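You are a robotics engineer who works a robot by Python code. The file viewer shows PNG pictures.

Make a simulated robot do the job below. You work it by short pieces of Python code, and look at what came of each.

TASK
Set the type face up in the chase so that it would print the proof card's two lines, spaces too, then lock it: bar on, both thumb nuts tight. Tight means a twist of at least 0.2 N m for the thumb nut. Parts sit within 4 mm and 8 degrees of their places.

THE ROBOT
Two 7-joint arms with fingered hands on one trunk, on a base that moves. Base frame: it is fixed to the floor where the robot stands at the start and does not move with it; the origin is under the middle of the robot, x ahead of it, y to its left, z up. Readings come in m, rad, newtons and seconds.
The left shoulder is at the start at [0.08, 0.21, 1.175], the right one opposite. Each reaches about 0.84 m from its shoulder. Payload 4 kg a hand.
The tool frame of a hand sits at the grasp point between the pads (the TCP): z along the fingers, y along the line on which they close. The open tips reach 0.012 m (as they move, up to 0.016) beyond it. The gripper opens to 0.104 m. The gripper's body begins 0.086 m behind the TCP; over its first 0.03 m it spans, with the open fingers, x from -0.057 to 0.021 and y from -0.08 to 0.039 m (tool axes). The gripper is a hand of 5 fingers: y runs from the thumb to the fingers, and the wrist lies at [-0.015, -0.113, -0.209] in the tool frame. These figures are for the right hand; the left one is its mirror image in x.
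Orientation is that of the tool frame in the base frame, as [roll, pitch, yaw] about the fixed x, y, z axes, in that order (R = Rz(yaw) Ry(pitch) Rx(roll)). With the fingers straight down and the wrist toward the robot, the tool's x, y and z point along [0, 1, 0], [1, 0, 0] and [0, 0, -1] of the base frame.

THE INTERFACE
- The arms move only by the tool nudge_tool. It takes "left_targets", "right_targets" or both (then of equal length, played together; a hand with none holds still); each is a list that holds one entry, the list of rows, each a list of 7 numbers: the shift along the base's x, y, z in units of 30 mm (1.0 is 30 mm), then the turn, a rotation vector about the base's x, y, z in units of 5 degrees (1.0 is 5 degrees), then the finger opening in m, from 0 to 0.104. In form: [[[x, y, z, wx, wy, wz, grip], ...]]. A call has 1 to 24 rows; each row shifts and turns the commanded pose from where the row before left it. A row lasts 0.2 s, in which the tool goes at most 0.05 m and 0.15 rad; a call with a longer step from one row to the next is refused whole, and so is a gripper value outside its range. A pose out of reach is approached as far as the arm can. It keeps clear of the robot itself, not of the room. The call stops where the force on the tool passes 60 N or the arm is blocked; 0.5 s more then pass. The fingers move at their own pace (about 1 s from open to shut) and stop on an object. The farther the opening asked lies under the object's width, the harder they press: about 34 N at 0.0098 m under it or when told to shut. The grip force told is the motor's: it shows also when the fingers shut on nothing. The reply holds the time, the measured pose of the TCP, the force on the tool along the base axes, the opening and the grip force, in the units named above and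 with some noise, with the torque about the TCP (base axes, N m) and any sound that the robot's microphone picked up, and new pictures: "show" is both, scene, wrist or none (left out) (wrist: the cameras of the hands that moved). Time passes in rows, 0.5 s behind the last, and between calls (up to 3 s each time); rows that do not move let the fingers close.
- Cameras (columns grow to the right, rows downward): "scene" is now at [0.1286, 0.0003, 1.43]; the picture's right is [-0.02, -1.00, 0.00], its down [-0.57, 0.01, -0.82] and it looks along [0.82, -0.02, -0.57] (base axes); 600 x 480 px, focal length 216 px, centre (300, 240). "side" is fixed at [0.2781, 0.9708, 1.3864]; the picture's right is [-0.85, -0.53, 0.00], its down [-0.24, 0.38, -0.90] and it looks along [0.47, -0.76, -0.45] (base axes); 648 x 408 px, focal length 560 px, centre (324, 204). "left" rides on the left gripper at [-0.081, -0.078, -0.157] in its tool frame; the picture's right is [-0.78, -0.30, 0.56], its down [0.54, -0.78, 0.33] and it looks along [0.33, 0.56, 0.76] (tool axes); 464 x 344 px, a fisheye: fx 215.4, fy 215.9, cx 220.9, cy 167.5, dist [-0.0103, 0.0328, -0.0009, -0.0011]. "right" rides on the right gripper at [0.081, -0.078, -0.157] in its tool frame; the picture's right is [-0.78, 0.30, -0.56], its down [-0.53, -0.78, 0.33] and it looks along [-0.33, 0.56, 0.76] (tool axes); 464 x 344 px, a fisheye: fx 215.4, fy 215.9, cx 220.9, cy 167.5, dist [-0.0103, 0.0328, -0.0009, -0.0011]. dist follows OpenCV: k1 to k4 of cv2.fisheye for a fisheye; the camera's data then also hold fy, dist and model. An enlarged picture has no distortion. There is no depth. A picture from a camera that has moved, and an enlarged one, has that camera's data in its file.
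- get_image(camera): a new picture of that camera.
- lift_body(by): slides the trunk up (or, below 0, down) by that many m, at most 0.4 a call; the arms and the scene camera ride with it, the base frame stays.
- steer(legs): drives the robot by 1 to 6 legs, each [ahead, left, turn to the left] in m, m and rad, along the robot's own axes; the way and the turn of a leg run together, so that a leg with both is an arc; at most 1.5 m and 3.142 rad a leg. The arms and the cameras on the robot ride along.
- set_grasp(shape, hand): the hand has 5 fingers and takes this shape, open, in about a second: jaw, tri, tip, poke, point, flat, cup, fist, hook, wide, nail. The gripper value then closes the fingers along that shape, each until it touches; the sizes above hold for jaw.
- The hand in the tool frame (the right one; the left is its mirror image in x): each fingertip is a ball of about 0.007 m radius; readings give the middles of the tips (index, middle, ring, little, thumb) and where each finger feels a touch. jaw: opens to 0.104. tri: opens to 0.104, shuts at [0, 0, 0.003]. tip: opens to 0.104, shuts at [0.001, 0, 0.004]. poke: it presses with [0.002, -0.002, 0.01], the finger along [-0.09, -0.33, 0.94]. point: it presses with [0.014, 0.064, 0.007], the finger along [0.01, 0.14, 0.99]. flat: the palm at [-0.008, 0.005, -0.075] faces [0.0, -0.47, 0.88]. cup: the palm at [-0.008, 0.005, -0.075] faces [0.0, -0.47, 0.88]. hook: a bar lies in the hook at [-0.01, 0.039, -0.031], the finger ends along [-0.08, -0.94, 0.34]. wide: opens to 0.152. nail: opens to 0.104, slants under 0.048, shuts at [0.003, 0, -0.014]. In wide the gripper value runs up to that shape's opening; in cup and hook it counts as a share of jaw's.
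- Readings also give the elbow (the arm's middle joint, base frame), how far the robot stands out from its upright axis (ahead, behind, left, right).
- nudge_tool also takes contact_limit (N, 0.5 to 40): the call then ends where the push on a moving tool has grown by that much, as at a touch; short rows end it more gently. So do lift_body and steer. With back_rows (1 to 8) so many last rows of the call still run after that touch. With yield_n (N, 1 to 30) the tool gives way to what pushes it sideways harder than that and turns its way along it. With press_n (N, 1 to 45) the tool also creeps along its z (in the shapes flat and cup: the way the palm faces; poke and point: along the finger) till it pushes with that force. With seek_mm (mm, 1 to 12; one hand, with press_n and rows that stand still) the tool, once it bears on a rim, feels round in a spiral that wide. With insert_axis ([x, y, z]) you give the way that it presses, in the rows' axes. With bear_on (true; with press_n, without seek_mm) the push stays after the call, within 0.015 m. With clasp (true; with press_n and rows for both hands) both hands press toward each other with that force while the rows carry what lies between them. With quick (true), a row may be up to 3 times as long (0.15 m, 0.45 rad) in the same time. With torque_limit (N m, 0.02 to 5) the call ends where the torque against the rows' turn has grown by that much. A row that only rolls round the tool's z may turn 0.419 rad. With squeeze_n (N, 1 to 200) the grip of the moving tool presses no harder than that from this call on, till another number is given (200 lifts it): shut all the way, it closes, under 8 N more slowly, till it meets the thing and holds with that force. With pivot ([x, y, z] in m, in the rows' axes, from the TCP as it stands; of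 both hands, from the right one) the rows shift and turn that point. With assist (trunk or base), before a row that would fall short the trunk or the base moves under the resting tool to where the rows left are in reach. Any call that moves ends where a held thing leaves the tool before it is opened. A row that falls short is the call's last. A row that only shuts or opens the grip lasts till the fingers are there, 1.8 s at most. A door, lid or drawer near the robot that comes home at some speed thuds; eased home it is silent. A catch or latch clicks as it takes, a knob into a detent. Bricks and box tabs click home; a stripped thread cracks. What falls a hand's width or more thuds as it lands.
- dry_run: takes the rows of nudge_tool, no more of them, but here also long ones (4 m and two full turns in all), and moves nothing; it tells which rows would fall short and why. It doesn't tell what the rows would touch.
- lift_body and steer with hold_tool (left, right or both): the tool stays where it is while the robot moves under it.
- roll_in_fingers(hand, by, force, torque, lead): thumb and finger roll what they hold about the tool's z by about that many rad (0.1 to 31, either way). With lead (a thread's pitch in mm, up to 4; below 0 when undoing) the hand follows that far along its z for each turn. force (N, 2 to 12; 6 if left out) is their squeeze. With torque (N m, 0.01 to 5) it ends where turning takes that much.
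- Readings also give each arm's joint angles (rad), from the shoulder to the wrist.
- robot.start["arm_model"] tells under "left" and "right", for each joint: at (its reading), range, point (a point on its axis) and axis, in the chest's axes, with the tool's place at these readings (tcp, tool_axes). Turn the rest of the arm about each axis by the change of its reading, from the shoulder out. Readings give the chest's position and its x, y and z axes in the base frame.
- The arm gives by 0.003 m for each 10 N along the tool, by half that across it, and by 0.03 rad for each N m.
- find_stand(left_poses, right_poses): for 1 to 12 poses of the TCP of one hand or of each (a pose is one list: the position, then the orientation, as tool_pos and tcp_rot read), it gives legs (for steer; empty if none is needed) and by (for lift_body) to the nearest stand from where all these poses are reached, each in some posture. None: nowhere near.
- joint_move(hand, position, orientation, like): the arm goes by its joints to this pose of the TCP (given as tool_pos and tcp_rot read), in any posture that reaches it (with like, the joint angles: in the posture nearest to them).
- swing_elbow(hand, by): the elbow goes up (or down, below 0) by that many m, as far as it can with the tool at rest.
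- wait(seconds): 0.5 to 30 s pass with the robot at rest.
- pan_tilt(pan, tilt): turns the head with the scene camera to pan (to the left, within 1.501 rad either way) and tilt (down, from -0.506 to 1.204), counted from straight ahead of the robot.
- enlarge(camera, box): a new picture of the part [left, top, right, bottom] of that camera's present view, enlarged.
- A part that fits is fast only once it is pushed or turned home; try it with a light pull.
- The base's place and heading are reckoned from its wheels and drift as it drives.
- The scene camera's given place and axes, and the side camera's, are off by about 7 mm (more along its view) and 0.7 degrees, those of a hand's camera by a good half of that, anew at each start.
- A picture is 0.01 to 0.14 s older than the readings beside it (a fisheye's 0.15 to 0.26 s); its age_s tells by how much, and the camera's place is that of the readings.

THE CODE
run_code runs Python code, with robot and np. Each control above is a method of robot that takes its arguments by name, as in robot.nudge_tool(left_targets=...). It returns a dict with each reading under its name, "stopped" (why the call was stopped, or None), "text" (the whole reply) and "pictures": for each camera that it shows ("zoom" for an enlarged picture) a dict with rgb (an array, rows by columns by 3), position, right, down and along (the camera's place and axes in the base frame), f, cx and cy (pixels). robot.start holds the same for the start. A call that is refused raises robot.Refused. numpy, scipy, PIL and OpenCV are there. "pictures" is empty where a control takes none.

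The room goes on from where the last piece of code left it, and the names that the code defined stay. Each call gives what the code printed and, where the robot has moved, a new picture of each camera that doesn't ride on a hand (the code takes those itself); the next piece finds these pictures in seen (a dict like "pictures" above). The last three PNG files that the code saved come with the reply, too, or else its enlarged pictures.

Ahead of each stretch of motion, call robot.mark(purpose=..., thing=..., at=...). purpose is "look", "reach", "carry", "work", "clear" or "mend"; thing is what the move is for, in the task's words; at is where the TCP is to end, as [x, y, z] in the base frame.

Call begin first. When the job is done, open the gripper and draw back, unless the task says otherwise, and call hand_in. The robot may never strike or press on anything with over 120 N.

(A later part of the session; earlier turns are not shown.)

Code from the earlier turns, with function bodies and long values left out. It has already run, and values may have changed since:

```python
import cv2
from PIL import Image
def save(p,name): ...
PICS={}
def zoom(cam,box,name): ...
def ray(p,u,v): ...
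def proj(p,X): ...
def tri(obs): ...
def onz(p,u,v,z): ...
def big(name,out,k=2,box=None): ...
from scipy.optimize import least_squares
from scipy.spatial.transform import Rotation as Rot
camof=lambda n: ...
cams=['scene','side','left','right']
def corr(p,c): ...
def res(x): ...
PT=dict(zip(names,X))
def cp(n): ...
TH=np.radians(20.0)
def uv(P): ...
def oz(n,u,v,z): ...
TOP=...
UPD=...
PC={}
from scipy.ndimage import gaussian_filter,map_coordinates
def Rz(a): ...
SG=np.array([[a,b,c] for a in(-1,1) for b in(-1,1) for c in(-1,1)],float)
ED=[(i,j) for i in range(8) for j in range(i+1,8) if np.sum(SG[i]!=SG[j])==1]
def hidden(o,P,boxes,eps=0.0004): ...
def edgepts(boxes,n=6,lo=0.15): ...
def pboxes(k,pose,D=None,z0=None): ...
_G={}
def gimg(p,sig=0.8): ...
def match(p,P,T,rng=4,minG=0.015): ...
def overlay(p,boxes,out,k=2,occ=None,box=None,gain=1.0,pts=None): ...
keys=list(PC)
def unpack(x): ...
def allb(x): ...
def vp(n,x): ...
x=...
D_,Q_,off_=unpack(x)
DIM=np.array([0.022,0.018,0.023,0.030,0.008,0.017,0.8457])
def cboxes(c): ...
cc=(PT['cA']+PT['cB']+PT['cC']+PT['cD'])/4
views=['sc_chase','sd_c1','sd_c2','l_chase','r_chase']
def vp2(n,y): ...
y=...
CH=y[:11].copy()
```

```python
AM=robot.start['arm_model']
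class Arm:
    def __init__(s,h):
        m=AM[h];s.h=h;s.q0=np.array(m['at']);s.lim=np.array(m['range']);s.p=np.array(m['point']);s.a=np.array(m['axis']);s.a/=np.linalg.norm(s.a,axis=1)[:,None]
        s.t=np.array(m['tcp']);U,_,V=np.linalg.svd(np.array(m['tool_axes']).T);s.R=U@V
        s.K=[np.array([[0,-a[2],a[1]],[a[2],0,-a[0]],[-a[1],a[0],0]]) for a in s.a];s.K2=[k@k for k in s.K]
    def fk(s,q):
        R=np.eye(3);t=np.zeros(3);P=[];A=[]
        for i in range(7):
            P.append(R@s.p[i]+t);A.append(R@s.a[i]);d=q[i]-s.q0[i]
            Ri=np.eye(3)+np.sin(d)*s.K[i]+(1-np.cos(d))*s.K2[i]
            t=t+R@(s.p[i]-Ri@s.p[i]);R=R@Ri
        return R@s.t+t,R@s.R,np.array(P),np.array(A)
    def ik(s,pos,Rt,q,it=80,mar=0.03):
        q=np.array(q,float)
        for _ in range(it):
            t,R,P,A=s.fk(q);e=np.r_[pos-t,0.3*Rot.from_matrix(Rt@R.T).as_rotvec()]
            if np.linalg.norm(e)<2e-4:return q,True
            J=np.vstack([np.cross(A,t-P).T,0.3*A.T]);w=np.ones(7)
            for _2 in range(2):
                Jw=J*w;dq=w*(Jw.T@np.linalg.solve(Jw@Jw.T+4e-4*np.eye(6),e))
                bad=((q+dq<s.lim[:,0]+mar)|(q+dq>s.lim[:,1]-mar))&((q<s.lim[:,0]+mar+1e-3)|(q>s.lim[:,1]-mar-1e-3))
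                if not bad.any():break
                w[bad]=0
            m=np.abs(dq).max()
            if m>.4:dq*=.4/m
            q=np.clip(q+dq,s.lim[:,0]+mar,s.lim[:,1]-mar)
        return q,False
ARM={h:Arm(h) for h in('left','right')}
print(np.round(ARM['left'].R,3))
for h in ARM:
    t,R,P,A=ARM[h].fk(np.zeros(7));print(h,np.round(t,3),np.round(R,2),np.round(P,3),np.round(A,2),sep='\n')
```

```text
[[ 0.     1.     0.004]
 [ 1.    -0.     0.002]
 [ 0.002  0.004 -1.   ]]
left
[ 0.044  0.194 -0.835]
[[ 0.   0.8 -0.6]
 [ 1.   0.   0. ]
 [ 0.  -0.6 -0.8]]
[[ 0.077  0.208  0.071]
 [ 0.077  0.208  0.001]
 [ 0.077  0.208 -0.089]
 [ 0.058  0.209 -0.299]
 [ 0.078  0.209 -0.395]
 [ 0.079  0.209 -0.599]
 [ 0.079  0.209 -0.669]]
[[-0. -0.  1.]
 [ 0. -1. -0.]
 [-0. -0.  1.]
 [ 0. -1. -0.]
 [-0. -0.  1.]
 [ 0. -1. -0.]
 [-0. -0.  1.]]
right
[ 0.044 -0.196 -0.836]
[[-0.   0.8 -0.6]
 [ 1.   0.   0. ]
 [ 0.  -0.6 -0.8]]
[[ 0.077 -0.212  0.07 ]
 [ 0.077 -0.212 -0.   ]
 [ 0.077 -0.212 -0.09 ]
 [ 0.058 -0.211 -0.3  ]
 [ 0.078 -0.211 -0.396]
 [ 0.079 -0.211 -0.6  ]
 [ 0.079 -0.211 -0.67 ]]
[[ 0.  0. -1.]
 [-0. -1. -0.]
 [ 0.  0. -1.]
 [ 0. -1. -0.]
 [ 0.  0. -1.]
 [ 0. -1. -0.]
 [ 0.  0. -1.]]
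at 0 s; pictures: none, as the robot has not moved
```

```python
def Rtool(psi,tilt=0.0):
    R=np.array([[-np.sin(psi),np.cos(psi),0],[np.cos(psi),np.sin(psi),0],[0,0,-1.]]).T
    return R@Rot.from_rotvec([0,tilt,0]).as_matrix()
PU={k:uv([q[0],q[1],0])[:2] for k,q in PC.items()}
PSI={'B1':-141,'T1':113,'T2':-185,'O1':-105,'E':-170,'O5':72,'O3':-72,'S1':-1,'O2':14,'S2':41,'S3':-82,'3':-98,'R':-207,'O4':-7,'B2':-11,'Y':-187,'O6':72,'1':-164,'C':-202,'U':22}
A_=ARM['left']
def tochest(st,P,R):
    Rc=Rz(np.radians(st[2]));return Rc.T@(np.array(P)-[st[0],st[1],st[3]]),Rc.T@R
rs=np.random.RandomState(0)
def sols(st,P,psi,n=25):
    p,R=tochest(st,P,Rtool(np.radians(psi)));out=[]
    for i in range(n):
        q,ok=A_.ik(p,R,A_.lim[:,0]+rs.rand(7)*(A_.lim[:,1]-A_.lim[:,0]),it=60)
        if ok: out.append(q)
    return out
def sweep(st,P,q,ps):
    last=None
    for a in ps:
        p,R=tochest(st,P,Rtool(np.radians(a)));q2,ok=A_.ik(p,R,q,it=30)
        if not ok:break
        q=q2;last=a
    return last,q
for hd in(-20,-45):
  for zc in(1.175,1.3,1.42):
    for v0 in(-0.02,):
        st=(0.235,v0,hd,zc)
        p,R=tochest(st,(1.036,-0.1,0.875),Rtool(0));q,ok=A_.ik(p,R,A_.q0)
        p,R=tochest(st,(1.017,-0.15,0.875),Rtool(0));_,ok2=A_.ik(p,R,A_.q0)
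        print(st,'chase',ok,ok2,np.round(q,2))
        for k in('C','Y','T2','E','R','T1'):
            P=(*PU[k],0.88);p,R=tochest(st,P,Rtool(0));q1,ok=A_.ik(p,R,q)
            a,qa=sweep(st,P,q1,range(0,-260,-5));b,qb=sweep(st,P,q1,range(0,260,5))
            print('   ',k,PSI[k],ok,a,np.round(qa,1),b,np.round(qb,1))
```

```text
(0.235, -0.02, -20, 1.175) chase False False [-0.03  1.4  -1.06  0.06  0.71 -0.86  0.58]
    C -202 False None [-0.7  1.3 -1.2  0.1  0.6 -1.7  1.3] None [-0.7  1.3 -1.2  0.1  0.6 -1.7  1.3]
    Y -187 False None [-0.9  1.4 -1.2  0.1  0.6 -1.7  1.4] None [-0.9  1.4 -1.2  0.1  0.6 -1.7  1.4]
    T2 -185 False None [-0.5  1.4 -1.2  0.1  0.6 -1.4  1.1] None [-0.5  1.4 -1.2  0.1  0.6 -1.4  1.1]
    E -170 True -150 [-0.2  1.4 -1.2  0.2  1.8 -1.7 -1.8] 70 [-0.6  1.4 -1.   0.2  0.5 -1.9  2.3]
    R -207 False None [-0.4  1.4 -1.2  0.1  0.7 -1.5  0.9] None [-0.4  1.4 -1.2  0.1  0.7 -1.5  0.9]
    T1 113 False None [-0.4  1.4 -1.2  0.1  0.6 -1.4  0.9] None [-0.4  1.4 -1.2  0.1  0.6 -1.4  0.9]
(0.235, -0.02, -20, 1.3) chase False False [-0.03  1.19 -1.08  0.06  0.62 -0.63  0.71]
    C -202 False None [-0.8  1.  -1.3  0.1  0.5 -1.4  1.6] None [-0.8  1.  -1.3  0.1  0.5 -1.4  1.6]
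    Y -187 False None [-0.9  1.1 -1.2  0.1  0.5 -1.4  1.6] None [-0.9  1.1 -1.2  0.1  0.5 -1.4  1.6]
    T2 -185 True -140 [-0.1  1.2 -1.4  0.2  1.9 -1.4 -2. ] 70 [-0.5  1.1 -1.   0.2  0.4 -1.7  2.3]
    E -170 True -135 [-0.2  1.2 -1.3  0.1  1.9 -1.3 -1.8] 50 [-0.6  1.1 -1.1  0.3  0.4 -1.6  2.1]
    R -207 False None [-0.5  1.  -1.2  0.1  0.5 -1.2  1.2] None [-0.5  1.  -1.2  0.1  0.5 -1.2  1.2]
    T1 113 False None [-0.4  1.1 -1.2  0.1  0.5 -1.1  1.1] None [-0.4  1.1 -1.2  0.1  0.5 -1.1  1.1]
(0.235, -0.02, -20, 1.42) chase False False [-0.02  1.01 -1.12  0.06  0.48 -0.43  0.91]
    C -202 False None [-0.8  0.7 -1.3  0.1  0.3 -1.1  2. ] None [-0.8  0.7 -1.3  0.1  0.3 -1.1  2. ]
    Y -187 True -180 [-0.5  1.  -2.5  0.1 -0.2  1.4  0.7] 80 [-0.8  1.  -0.8  0.1  0.5 -1.6  2.7]
    T2 -185 True -110 [-0.1  1.  -1.3  0.1  2.1 -1.  -1.8] 40 [-0.6  1.  -1.1  0.1  0.3 -1.2  2. ]
    E -170 True -105 [-0.2  1.  -1.2  0.1  2.  -0.9 -1.6] 20 [-0.6  0.9 -1.2  0.2  0.3 -1.1  1.9]
    R -207 False None [-0.5  0.7 -1.3  0.1  0.3 -0.8  1.7] None [-0.5  0.7 -1.3  0.1  0.3 -0.8  1.7]
    T1 113 True -125 [ 0.1  1.1 -2.5  0.2  0.   1.1  1. ] 75 [-0.4  0.9 -0.9  0.1  0.3 -1.4  2.4]
(0.235, -0.02, -45, 1.175) chase True True [ 0.87  1.12 -1.02  0.93  0.47 -1.19  0.73]
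    C -202 False None [ 1.8  0.4 -2.4  2.5 -0.4 -2.   1.1] None [ 1.8  0.4 -2.4  2.5 -0.4 -2.   1.1]
    Y -187 True -255 [ 0.3  1.4 -1.7  1.4  1.8 -2.  -2.5] 160 [-0.8  1.5  1.8  1.4 -1.6 -2.   3. ]
    T2 -185 True -240 [ 0.4  1.5 -1.8  0.8  1.8 -2.  -3. ] 85 [ 0.4  1.5 -1.8  1.1  1.5 -2.   2.9]
    E -170 True -240 [ 0.2  1.5 -1.9  0.6  1.9 -2.  -3. ] 95 [ 0.1  1.7 -2.3  0.8  2.1 -1.8  3. ]
    R -207 True -70 [ 1.6  2.  -2.3  2.2  1.3 -0.1  0.2] 40 [ 1.8 -0.5 -1.7  2.2 -1.1 -1.7  0.8]
    T1 113 True -245 [ 0.7  1.5 -1.8  1.2  1.7 -2.  -3. ] 80 [ 0.7  1.5 -1.8  1.5  1.4 -2.   2.9]
(0.235, -0.02, -45, 1.3) chase True True [ 0.78  0.98 -1.03  0.66  0.37 -0.87  0.77]
    C -202 True -5 [ 1.4  0.9 -2.5  2.2 -0.1 -1.6  2. ] 30 [ 1.8  0.4 -2.5  2.  -0.4 -2.   1.9]
    Y -187 True -255 [-0.   1.6 -2.5  1.2 -0.8  1.3  0.3] 65 [ 1.8 -0.7 -1.8  1.4 -1.3 -1.8  1.9]
    T2 -185 True -225 [ 0.3  1.2 -1.7  0.5  1.6 -1.8 -2.9] 140 [-0.2  1.1  1.   0.5 -1.  -2.   3. ]
    E -170 True -220 [ 0.   1.2 -1.6  0.2  1.7 -1.8 -2.9] 110 [-0.   1.1 -0.8  0.4  0.6 -2.   3. ]
    R -207 True -75 [ 1.5  1.6 -2.5  1.9  0.2 -0.1  1. ] 70 [ 1.8 -0.3 -1.7  1.7 -1.  -1.8  1.6]
    T1 113 True -235 [ 0.6  1.2 -1.9  0.9  1.6 -1.8 -2.9] 170 [-0.2  1.2  1.7  0.9 -1.5 -1.8  3. ]
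(0.235, -0.02, -45, 1.42) chase False False [ 0.5   0.96 -0.97  0.06  0.42 -0.42  0.75]
    C -202 False None [-0.7  0.4 -1.2  0.1  0.1 -1.2  2.4] None [-0.7  0.4 -1.2  0.1  0.1 -1.2  2.4]
    Y -187 False None [-0.7  0.7 -1.1  0.1  0.2 -1.2  2.1] None [-0.7  0.7 -1.1  0.1  0.2 -1.2  2.1]
    T2 -185 True -155 [ 0.4  1.1 -2.5  0.2 -0.1  1.3  0.8] 95 [-0.1  0.9 -0.7  0.1  0.3 -1.6  2.7]
    E -170 True -150 [ 0.2  1.1 -2.5  0.2 -0.   1.2  0.9] 70 [-0.2  0.9 -0.8  0.2  0.3 -1.5  2.5]
    R -207 False None [-0.2  0.5 -1.4  0.1  0.  -0.9  2.2] None [-0.2  0.5 -1.4  0.1  0.  -0.9  2.2]
    T1 113 False None [ 0.   0.7 -1.2  0.1  0.2 -0.8  1.6] None [ 0.   0.7 -1.2  0.1  0.2 -0.8  1.6]
at 0 s; pictures: none, as the robot has not moved
```

```python
R0T=np.array([[0,.7963,-.6049],[1,0,0],[0,-.6049,-.7963]])
LIM=ARM['left'].lim
def Ry(a): return np.array([[np.cos(a),0,np.sin(a)],[0,1,0],[-np.sin(a),0,np.cos(a)]])
PHI=np.radians(np.arange(-180,180,4.))
def aik(p,R,h='left',wb=-1,phi=PHI):
    sg=1 if h=='left' else -1
    S=np.array([0.0772,0.208 if sg>0 else -0.212,0]);W=p+R@np.array([0.015*sg,-0.113,-0.209])
    d=np.linalg.norm(W-S);L=np.hypot(.3,.02);off=2*np.arctan2(.02,.3)
    if d>=2*L-1e-4:return None
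    q4=2*np.arccos(d/2/L)-off
    e=np.array([-.02,0,-.3]);R4=Ry(-q4);w=e+R4@np.array([.02,0,-.3])
    a0=w/np.linalg.norm(w);b0=e-(e@a0)*a0;b0/=np.linalg.norm(b0);F0=np.stack([a0,b0,np.cross(a0,b0)],1)
    a=(W-S)/d;dn=np.array([0,0,-1.]);dn=dn-(dn@a)*a;dn/=np.linalg.norm(dn);sd=np.cross(a,dn)*sg
    b=np.cos(phi)[:,None]*dn+np.sin(phi)[:,None]*sd   # phi 0 down, +90 outward
    F=np.stack([np.tile(a,(len(phi),1)),b,np.cross(a,b)],2);R3=F@F0.T
    def zyz(M,s):
        bb=s*np.arccos(np.clip(M[:,2,2],-1,1));aa=np.arctan2(s*M[:,1,2],s*M[:,0,2]);cc=np.arctan2(s*M[:,2,1],-s*M[:,2,0]);return aa*sg,-bb,cc*sg
    q1,q2,q3=zyz(R3,-1);alt=np.stack(zyz(R3,1),1);Q=np.stack([q1,q2,q3],1)
    Mw=np.transpose(R3@R4,(0,2,1))@(R@R0T.T)
    q5,q6,q7=zyz(Mw,-wb)
    Q=np.c_[Q,np.full(len(phi),q4),q5,q6,q7]
    mar=np.minimum(Q-LIM[:,0],LIM[:,1]-Q).min(1)
    return Q,mar,S+R3@e,W
m=AM['left'];o=aik(np.array(m['tcp']),ARM['left'].R);i=np.abs(o[0]-m['at']).sum(1).argmin();print(np.round(o[0][i],2),m['at'],np.degrees(PHI[i]))
m=AM['right'];o=aik(np.array(m['tcp']),ARM['right'].R,'right');i=np.abs(o[0]-m['at']).sum(1).argmin();print(np.round(o[0][i],2),m['at'],np.degrees(PHI[i]))
def fmap(st,P,ps,h='left',wb=-1,tilt=0):
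    Mp=np.full((len(ps),len(PHI)),-1.);Q7=np.zeros_like(Mp)
    for i,a in enumerate(ps):
        o=aik(*tochest(st,P,Rtool(np.radians(a),tilt)),h,wb)
        if o is not None:Mp[i]=o[1];Q7[i]=o[0][:,6]
    return Mp,Q7
ps=np.arange(-270,181,4)
def sheet(st,items,out,h='left',wb=-1):
    tiles=[]
    for k,P,tg in items:
        Mp,Q7=fmap(st,P,ps,h,wb);im=np.zeros(Mp.shape+(3,),np.uint8)
        im[Mp>0.03]=np.stack([128+40*Q7,np.full_like(Q7,200),128-40*Q7],-1)[Mp>0.03].clip(0,255)
        im=cv2.resize(im,None,fx=2,fy=3,interpolation=cv2.INTER_NEAREST)
        for a,col in((0,(255,255,255)),(tg,(255,0,0))):
            yy=int((a+270)/4*3);im[yy]=col
        im[:,90]=90;im[:,135]=60;im[:,-1]=255;cv2.putText(im,k,(3,15),0,.6,(255,255,0),1);tiles.append(im)
    return np.hstack(tiles)
items=[('chR',(1.036,-.1,.875),0),('chL',(1.0,.065,.875),0)]+[(k,(*PU[k],.88),PSI[k]) for k in('C','Y','T2','E','R','T1')]
Image.fromarray(np.vstack([sheet(st,items,None) for st in[(0.235,-0.02,-45,1.2),(0.235,-0.02,-45,1.3),(0.235,0.05,-55,1.3)]])).save('a.png')
```

```text
[ 1.13  1.52 -0.6   1.71  1.29 -1.95  0.35] [1.14668, 1.52524, -0.61907, 1.71234, 1.31493, -1.93679, 0.36233] 44.0
[-0.83  1.34  0.55  1.76 -0.96 -2.03 -0.39] [-0.85032, 1.35054, 0.58085, 1.75824, -0.99571, -2.01394, -0.40631] -36.0
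at 0 s; pictures: a.png
```

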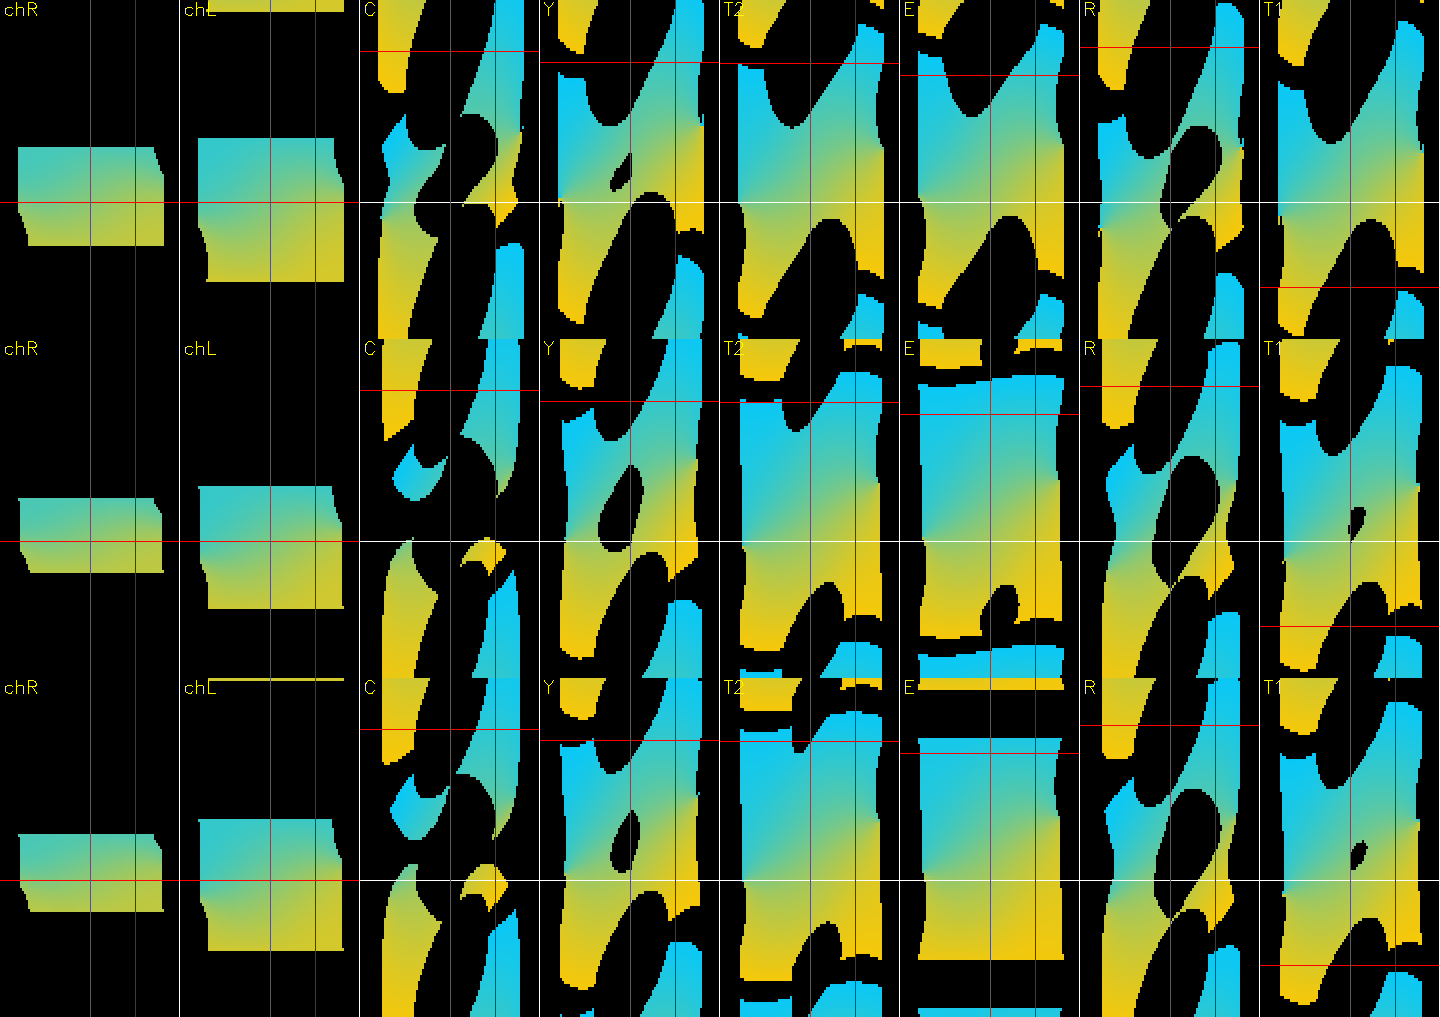

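```python
PH2=np.radians(np.arange(40,141,4.))
def best(st,P,psi,tilt=0):
    o=aik(*tochest(st,P,Rtool(np.radians(psi),tilt)),'left',-1,PH2)
    if o is None:return -1,0,None
    m=np.minimum(o[1],-o[0][:,5]-0.15);i=m.argmax();return m[i],np.degrees(PH2[i]),o[0][i]
PSI['T1']=-247
out=[]
for hd in(-30,-40,-50,-60):
  for v0 in(-0.03,0.02,0.07,0.12):
    for zc in(1.175,1.22,1.26,1.3):
        st=(0.24,v0,hd,zc)
        o=[aik(*tochest(st,P,Rtool(np.radians(a))),phi=PH2) for P,a in(((1.036,-0.1,0.87),0),((1.017,-0.149,0.868),-15))]
        if any(a is None for a in o):continue
        q4=min(a[0][0,3] for a in o)
        ms={k:best(st,(*PU[k],0.87),PSI[k])[0] for k in PSI}
        out.append((st,q4,ms))
        if q4>0.25: print(st,round(q4,2),[(k,round(v,2)) for k,v in ms.items() if v<0.08])
```

```text
(0.24, -0.03, -30, 1.175) 0.64 [('T1', np.float64(-0.06)), ('O6', np.float64(0.02))]
(0.24, -0.03, -30, 1.22) 0.55 [('T1', np.float64(-0.05)), ('O6', np.float64(0.03))]
(0.24, -0.03, -30, 1.26) 0.43 [('T1', np.float64(-0.04)), ('O6', np.float64(0.07))]
(0.24, 0.02, -30, 1.175) 0.44 [('T1', np.float64(-0.03)), ('T2', -1), ('E', -1), ('O6', np.float64(-0.01))]
(0.24, 0.02, -30, 1.22) 0.33 [('T1', np.float64(-0.01)), ('T2', -1), ('E', -1), ('O6', np.float64(0.02))]
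(0.24, -0.03, -40, 1.175) 0.88 [('T1', np.float64(0.01)), ('O6', np.float64(-0.0))]
(0.24, -0.03, -40, 1.22) 0.81 [('T1', np.float64(-0.02)), ('O6', np.float64(0.02))]
(0.24, -0.03, -40, 1.26) 0.72 [('T1', np.float64(-0.05)), ('O6', np.float64(0.06))]
(0.24, -0.03, -40, 1.3) 0.59 [('T1', np.float64(-0.06))]
(0.24, 0.02, -40, 1.175) 0.75 [('T1', np.float64(-0.02)), ('O5', np.float64(0.06)), ('O6', np.float64(-0.06))]
(0.24, 0.02, -40, 1.22) 0.67 [('T1', np.float64(-0.05)), ('O6', np.float64(-0.03))]
(0.24, 0.02, -40, 1.26) 0.57 [('T1', np.float64(-0.08)), ('O6', np.float64(0.01))]
(0.24, 0.02, -40, 1.3) 0.41 [('T1', np.float64(-0.03)), ('T2', -1), ('E', -1), ('O6', np.float64(0.06))]
(0.24, 0.07, -40, 1.175) 0.56 [('T1', np.float64(-0.08)), ('T2', -1), ('E', -1), ('O6', np.float64(-0.07))]
(0.24, 0.07, -40, 1.22) 0.46 [('T1', np.float64(-0.07)), ('T2', -1), ('E', -1), ('O5', np.float64(0.08)), ('O6', np.float64(-0.05))]
(0.24, 0.07, -40, 1.26) 0.31 [('T1', np.float64(-0.04)), ('T2', -1), ('E', -1), ('O6', np.float64(-0.01))]
(0.24, -0.03, -50, 1.175) 1.04 [('T1', np.float64(0.06)), ('O6', np.float64(0.01)), ('U', np.float64(0.04))]
(0.24, -0.03, -50, 1.22) 0.98 [('T1', np.float64(0.04)), ('O6', np.float64(0.03)), ('U', np.float64(0.06))]
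(0.24, -0.03, -50, 1.26) 0.89 [('T1', np.float64(0.01)), ('O6', np.float64(0.07))]
(0.24, -0.03, -50, 1.3) 0.79 [('T1', np.float64(-0.02))]
(0.24, 0.02, -50, 1.175) 0.95 [('T1', np.float64(0.06)), ('O5', np.float64(0.03)), ('O6', np.float64(-0.08)), ('U', np.float64(0.07))]
(0.24, 0.02, -50, 1.22) 0.88 [('T1', np.float64(0.03)), ('O5', np.float64(0.05)), ('O6', np.float64(-0.04))]
(0.24, 0.02, -50, 1.26) 0.79 [('T1', np.float64(0.0)), ('O5', np.float64(0.08)), ('O6', np.float64(0.01))]
(0.24, 0.02, -50, 1.3) 0.67 [('T1', np.float64(-0.04)), ('O6', np.float64(0.06))]
(0.24, 0.07, -50, 1.175) 0.81 [('T1', np.float64(0.03)), ('O5', np.float64(0.02)), ('O6', np.float64(-0.09))]
(0.24, 0.07, -50, 1.22) 0.74 [('T1', np.float64(-0.0)), ('O5', np.float64(0.03)), ('O6', np.float64(-0.05))]
(0.24, 0.07, -50, 1.26) 0.64 [('T1', np.float64(-0.04)), ('O5', np.float64(0.06)), ('O6', np.float64(-0.03))]
(0.24, 0.07, -50, 1.3) 0.5 [('T1', np.float64(-0.06)), ('T2', np.float64(-0.06)), ('E', -1), ('O6', np.float64(0.01))]
(0.24, 0.12, -50, 1.175) 0.61 [('T1', np.float64(-0.04)), ('T2', np.float64(-0.04)), ('E', -1), ('O5', np.float64(0.05)), ('O6', np.float64(-0.09))]
(0.24, 0.12, -50, 1.22) 0.52 [('T1', np.float64(-0.08)), ('T2', -1), ('E', -1), ('O5', np.float64(0.03)), ('O6', np.float64(-0.08))]
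(0.24, 0.12, -50, 1.26) 0.39 [('T1', np.float64(-0.06)), ('T2', -1), ('E', -1), ('O5', np.float64(0.06)), ('O6', np.float64(-0.04))]
(0.24, -0.03, -60, 1.175) 1.14 [('T1', np.float64(0.07)), ('S2', np.float64(0.02)), ('O4', np.float64(0.06)), ('O6', np.float64(0.05)), ('U', np.float64(0.05))]
(0.24, -0.03, -60, 1.22) 1.08 [('T1', np.float64(0.06)), ('S2', np.float64(0.04)), ('O6', np.float64(0.07)), ('U', np.float64(0.05))]
(0.24, -0.03, -60, 1.26) 1.0 [('T1', np.float64(0.04)), ('S2', np.float64(0.07)), ('O4', np.float64(0.06)), ('U', np.float64(0.06))]
(0.24, -0.03, -60, 1.3) 0.9 [('T1', np.float64(0.01)), ('O4', np.float64(-0.02))]
(0.24, 0.02, -60, 1.175) 1.07 [('O5', np.float64(0.04)), ('S2', np.float64(0.07)), ('O6', np.float64(-0.06)), ('U', np.float64(0.01))]
(0.24, 0.02, -60, 1.22) 1.01 [('T1', np.float64(0.07)), ('O5', np.float64(0.06)), ('O6', np.float64(0.01)), ('U', np.float64(0.04))]
(0.24, 0.02, -60, 1.26) 0.93 [('T1', np.float64(0.05)), ('O6', np.float64(0.04))]
(0.24, 0.02, -60, 1.3) 0.83 [('T1', np.float64(0.01)), ('O6', np.float64(0.07))]
(0.24, 0.07, -60, 1.175) 0.97 [('T1', np.float64(0.08)), ('O5', np.float64(-0.0)), ('O6', np.float64(-0.06)), ('U', np.float64(0.07))]
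(0.24, 0.07, -60, 1.22) 0.91 [('T1', np.float64(0.06)), ('O5', np.float64(0.03)), ('O6', np.float64(-0.0))]
(0.24, 0.07, -60, 1.26) 0.82 [('T1', np.float64(0.03)), ('O5', np.float64(0.06)), ('O6', np.float64(0.04))]
(0.24, 0.07, -60, 1.3) 0.71 [('T1', np.float64(-0.01)), ('O6', np.float64(0.05))]
(0.24, 0.12, -60, 1.175) 0.83 [('T1', np.float64(0.05)), ('O5', np.float64(-0.0)), ('O6', np.float64(-0.05))]
(0.24, 0.12, -60, 1.22) 0.76 [('T1', np.float64(0.02)), ('O5', np.float64(0.0)), ('O6', np.float64(-0.02))]
(0.24, 0.12, -60, 1.26) 0.66 [('T1', np.float64(-0.02)), ('O5', np.float64(0.04)), ('O6', np.float64(-0.0))]
(0.24, 0.12, -60, 1.3) 0.53 [('T1', np.float64(-0.06)), ('T2', -1), ('E', -1), ('O5', np.float64(0.08)), ('O6', np.float64(0.01))]
at 0 s; pictures: none, as the robot has not moved
```

```python
ST={'r':robot.start}
def upd(r):
    ST['r']=r;return r
def pose(h='left',r=None):
    r=r or ST['r'];return np.array(r[h+'_tool_pos']),Rot.from_euler('xyz',r[h+'_tcp_rot']).as_matrix()
def mkrows(p0,R0,pts):
    rows=[]
    for p,R,g in pts:
        w=Rot.from_matrix(R@R0.T).as_rotvec()
        rows.append([*map(float,(p-p0)/0.03),*map(float,np.degrees(w)/5),float(g)]);p0,R0=np.array(p),R
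    return rows
robot.mark(purpose='reach',thing='type on the board (step off the wall to stow the right arm)',at=[0.39,0.55,1.176])
r=upd(robot.steer(legs=[[-0.06,0.2,0.0]]))
print(r['text'])
```

```text
t: 2.2
left_tool_pos: [0.3825, 0.5606, 1.1761]
left_tcp_rot: [-3.139, 0.004, 1.571]
left_wrist_force: [0.5, 0.6, -1.0]
left_moment: [0.0, -0.02, 0.02]
left_gripper_width: 0.1039
left_gripper_force: 0.1
left_shape: jaw
left_fingertips: [[-0.0056, 0.0577, 0.0028], [0.0111, 0.0591, 0.0046], [0.028, 0.0602, 0.0005], [0.0432, 0.0577, -0.0183], [0.0, -0.0588, 0.0023]]
left_joint angles: [1.147, 1.525, -0.618, 1.709, 1.316, -1.937, 0.361]
left_elbow: [0.1291, 0.6893, 1.1439]
right_tool_pos: [0.4218, 0.112, 1.1372]
right_tcp_rot: [-3.14, 0.003, 1.571]
right_wrist_force: [0.3, 0.6, 0.7]
right_moment: [-0.05, -0.02, -0.01]
right_gripper_width: 0.1036
right_gripper_force: 0.1
right_shape: jaw
right_fingertips: [[0.0063, 0.0582, 0.0032], [-0.0113, 0.0592, 0.0035], [-0.0279, 0.0589, 0.0009], [-0.0427, 0.0575, -0.0194], [0.0001, -0.059, 0.0021]]
right_joint angles: [-0.852, 1.351, 0.579, 1.758, -0.997, -2.014, -0.405]
right_elbow: [0.2025, 0.2165, 1.0928]
trunk travel left (down, up): [-0.55, 0.29]
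robot x, y, heading: [-0.0586, 0.2018, -0.009]
stands out: [0.561, 0.27, 0.56, 0.298]
chest position: [-0.0592, 0.2038, 1.1746]
chest axes: [[1.0, -0.0009, -0.0019], [0.0009, 1.0, -0.0026], [0.0019, 0.0026, 1.0]]
head pan, tilt: [-0.021, 0.599]
at 2 s; pictures: scene, side
```

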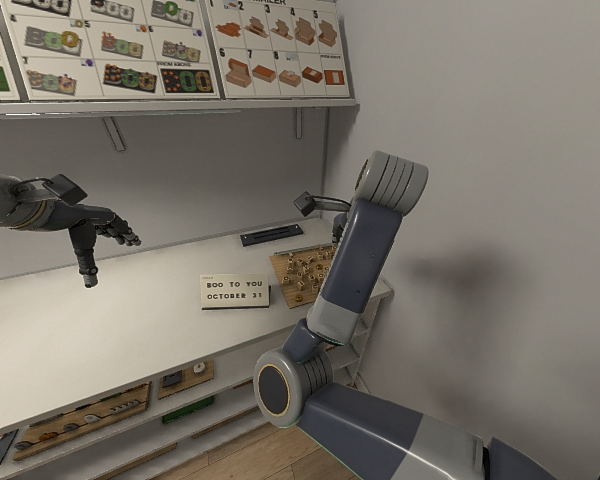

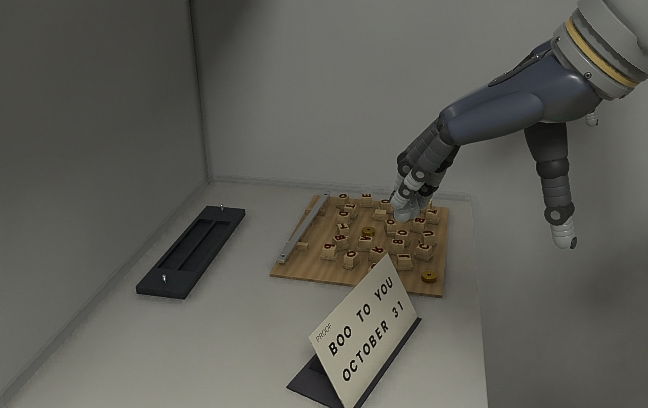

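```python
from scipy.interpolate import CubicSpline,PchipInterpolator
from scipy.spatial.transform import Slerp
def chest(r=None):
    r=r or ST['r'];U,_,V=np.linalg.svd(np.array(r['chest axes']).T);return np.array(r['chest position']),U@V
pc,Rc=chest();p0,R0=pose('right')
Rf=Rz(np.radians(35))@Ry(np.radians(25))@Rtool(0)
W=np.array([0.125,-0.195,-0.578]);pf=pc+W+Rf@np.array([0.015,0.113,0.209]);print(pf-pc)
way=np.array([p0,pc+[0.42,-0.10,-0.25],pc+[0.32,-0.125,-0.56],pf])
sl=np.r_[0,np.cumsum(np.linalg.norm(np.diff(way,axis=0),axis=1))];cs=CubicSpline(sl/sl[-1],way)
n=24;t=np.linspace(0,1,n+1);vv=np.minimum(np.minimum(np.arange(1,n+1),np.arange(n,0,-1))/3,1);t=np.cumsum(vv)/vv.sum()
S=Slerp([0,1],Rot.from_matrix([R0,Rf]))
pts=[(cs(a),S(np.clip((a-.15)/.85,0,1)).as_matrix(),0.104-0.06*a) for a in t]
rows=mkrows(p0,R0,pts);print(np.max(np.linalg.norm(np.array(rows)[:,:3],axis=1))*.03)
d=robot.dry_run(right_targets=[rows]);print(d['text']);print(d.keys())
```

```text
[ 0.12793457 -0.17463357 -0.81517419]
0.04108677697206563
right hand would fall short: row 20, 21, 22, 23, 24 (row 20: joint 1, 3 at its end (1 is at the shoulder); short by 0.04 m and 0.035 rad; another posture of the arm reaches the last pose; with assist the robot looks for a place from which the rows are in reach)
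right fingertips at the last pose, as now bent (base frame): [[0.108, 0.062, 0.333], [0.118, 0.049, 0.331], [0.129, 0.036, 0.335], [0.143, 0.027, 0.353], [0.025, -0.003, 0.383]]
dict_keys(['stopped', 'text', 'right hand would fall short', 'right fingertips at the last pose, as now bent (base frame)', 'pictures'])
at 2 s; pictures: scene, side
```

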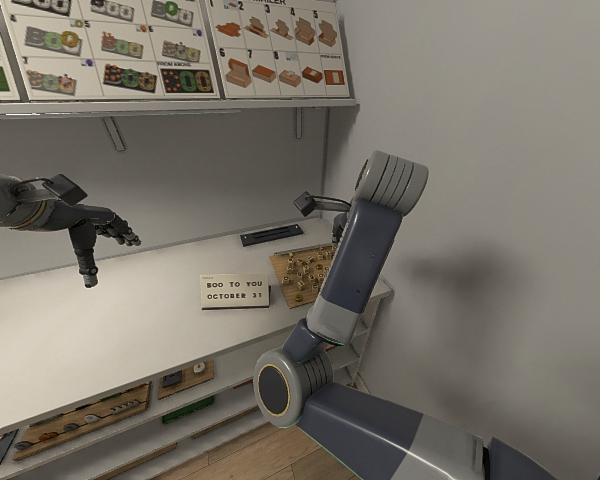

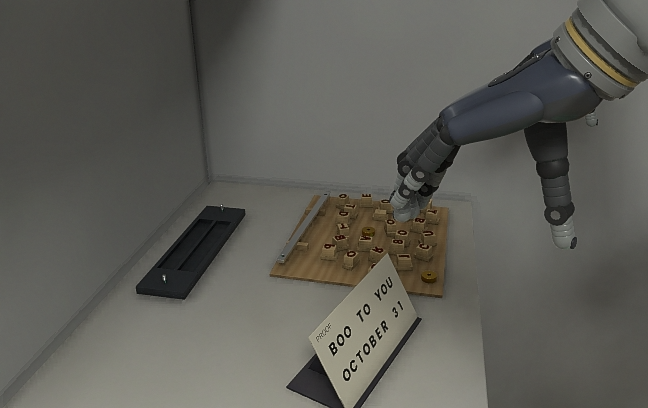

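```python
def plan_right(W,yaw,pitch):
    Rf=Rz(np.radians(yaw))@Ry(np.radians(pitch))@Rtool(0)
    pf=pc+np.array(W)+Rf@np.array([0.015,0.113,0.209])
    way=np.array([p0,pc+[0.42,-0.08,-0.25],pc+[0.34,-0.06,-0.54],pf])
    sl=np.r_[0,np.cumsum(np.linalg.norm(np.diff(way,axis=0),axis=1))];cs=CubicSpline(sl/sl[-1],way)
    S=Slerp([0,1],Rot.from_matrix([R0,Rf]))
    pts=[(cs(a),S(np.clip((a-.15)/.85,0,1)).as_matrix(),0.104-0.06*a) for a in t]
    return mkrows(p0,R0,pts),pf
for W,yaw,pitch in[((0.20,-0.07,-0.55),40,25),((0.21,-0.10,-0.56),40,25),((0.23,-0.06,-0.54),40,25)]:
    rows,pf=plan_right(W,yaw,pitch);d=robot.dry_run(right_targets=[rows]);print(W,pf-pc,d['text'])
```

```text
(0.2, -0.07, -0.55) [ 0.20114835 -0.04945531 -0.78717419] every row is in reach
right fingertips at the last pose, as now bent (base frame): [[0.178, 0.191, 0.36], [0.189, 0.178, 0.359], [0.201, 0.166, 0.363], [0.216, 0.158, 0.381], [0.101, 0.118, 0.411]]
(0.21, -0.1, -0.56) [ 0.21114835 -0.07945531 -0.79717419] every row is in reach
right fingertips at the last pose, as now bent (base frame): [[0.188, 0.161, 0.35], [0.199, 0.148, 0.349], [0.211, 0.136, 0.353], [0.226, 0.128, 0.371], [0.111, 0.088, 0.401]]
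(0.23, -0.06, -0.54) [ 0.23114835 -0.03945531 -0.77717419] every row is in reach
right fingertips at the last pose, as now bent (base frame): [[0.208, 0.201, 0.37], [0.219, 0.188, 0.369], [0.232, 0.176, 0.373], [0.246, 0.169, 0.391], [0.131, 0.128, 0.421]]
at 2 s; pictures: scene, side
```

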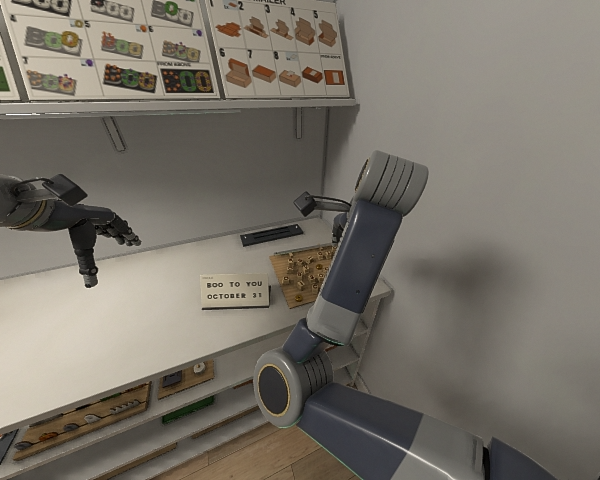

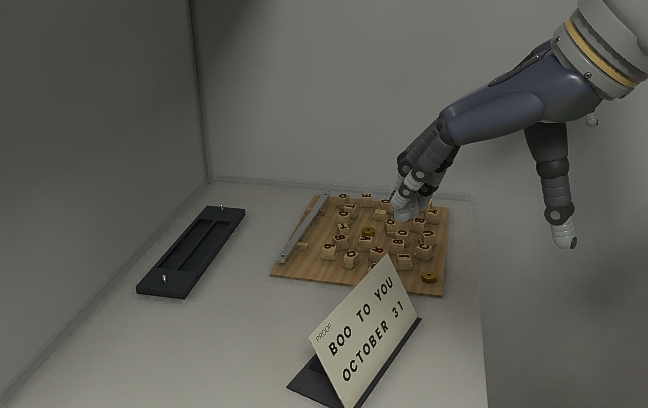

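```python
rows,pf=plan_right((0.21,-0.09,-0.555),40,25)
robot.mark(purpose='clear',thing='right arm, out of the way of the type and the wall',at=pf.tolist())
r=upd(robot.nudge_tool(right_targets=[rows]))
print(r['text'])
```

```text
t: 8.1
left_tool_pos: [0.3821, 0.5591, 1.176]
left_tcp_rot: [-3.139, 0.002, 1.57]
left_wrist_force: [-0.5, 0.4, -0.1]
left_moment: [-0.02, -0.02, 0.05]
left_gripper_width: 0.1039
left_gripper_force: 0.0
left_shape: jaw
left_fingertips: [[-0.0056, 0.0577, 0.0028], [0.0111, 0.0591, 0.0046], [0.028, 0.0602, 0.0005], [0.0432, 0.0577, -0.0183], [0.0, -0.0588, 0.0023]]
left_joint angles: [1.147, 1.525, -0.62, 1.707, 1.314, -1.936, 0.358]
left_elbow: [0.1317, 0.6867, 1.1439]
right_tool_pos: [0.1536, 0.133, 0.3831]
right_tcp_rot: [-2.705, 0.0, 2.265]
right_wrist_force: [-0.7, -0.6, 0.7]
right_moment: [0.02, 0.01, -0.02]
right_gripper_width: 0.0439
right_gripper_force: 0.0
right_shape: jaw
right_fingertips: [[0.0053, 0.0294, 0.003], [-0.0103, 0.0288, 0.0038], [-0.0263, 0.0304, -0.0002], [-0.0418, 0.0314, -0.0126], [-0.0005, -0.0292, 0.0034]]
right_joint angles: [-1.321, 0.344, 2.018, 0.375, -0.482, -0.213, -0.953]
right_elbow: [0.0293, 0.1014, 0.8968]
right joints allow a turn about the tool's z of: [0.0, -0.524]
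trunk travel left (down, up): [-0.55, 0.29]
robot x, y, heading: [-0.0586, 0.2018, -0.009]
stands out: [0.52, 0.27, 0.559, 0.287]
chest position: [-0.06, 0.2023, 1.1748]
chest axes: [[1.0, -0.0012, -0.0016], [0.0012, 1.0, -0.0014], [0.0016, 0.0014, 1.0]]
head pan, tilt: [-0.021, 0.599]
at 8 s; pictures: scene, side
```

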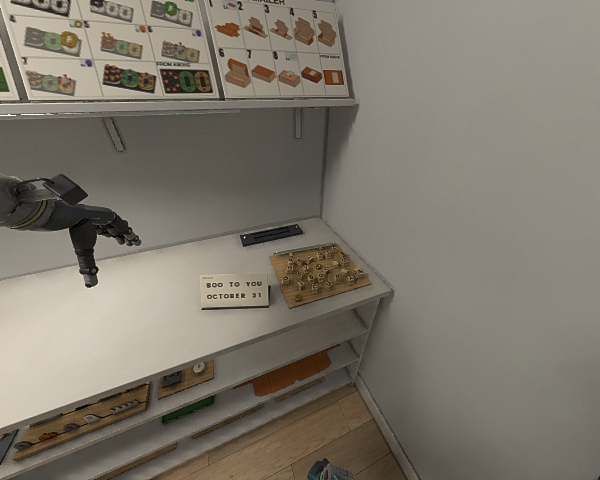

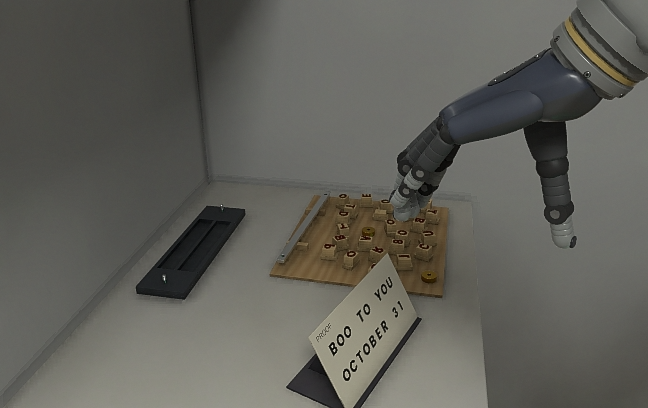

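```python
robot.mark(purpose='reach',thing='type on the board',at=ST['r']['left_tool_pos'])
r=upd(robot.set_grasp(shape='tip',hand='left'));print(r['left_fingertips'],r['left_gripper_width'],r['left_tool_pos'],r['left_tcp_rot'])
zoom('side',[380,60,620,260],'sd_hand');zoom('scene',[0,160,170,300],'sc_hand');zoom('left',[150,110,300,300],'l_hand')
pl,Rl=pose();tips=pl+np.array(r['left_fingertips'])@Rl.T
overlay(cp('sd_hand'),[],'a.png',pts=tips,gain=1.5);overlay(cp('sc_hand'),[],'b.png',pts=tips,gain=1.3);overlay(PICS['l_hand'],[],'c.png',pts=tips,gain=1.5)
```

```text
[[-0.0014, 0.0575, 0.003], [0.0091, -0.0025, -0.0464], [0.0246, -0.0068, -0.0518], [0.0367, -0.0098, -0.0568], [0.0, -0.0588, 0.0023]] 0.1033 [0.382, 0.5591, 1.1761] [-3.139, 0.002, 1.57]
at 9 s; pictures: scene, side, a.png, b.png, c.png
```

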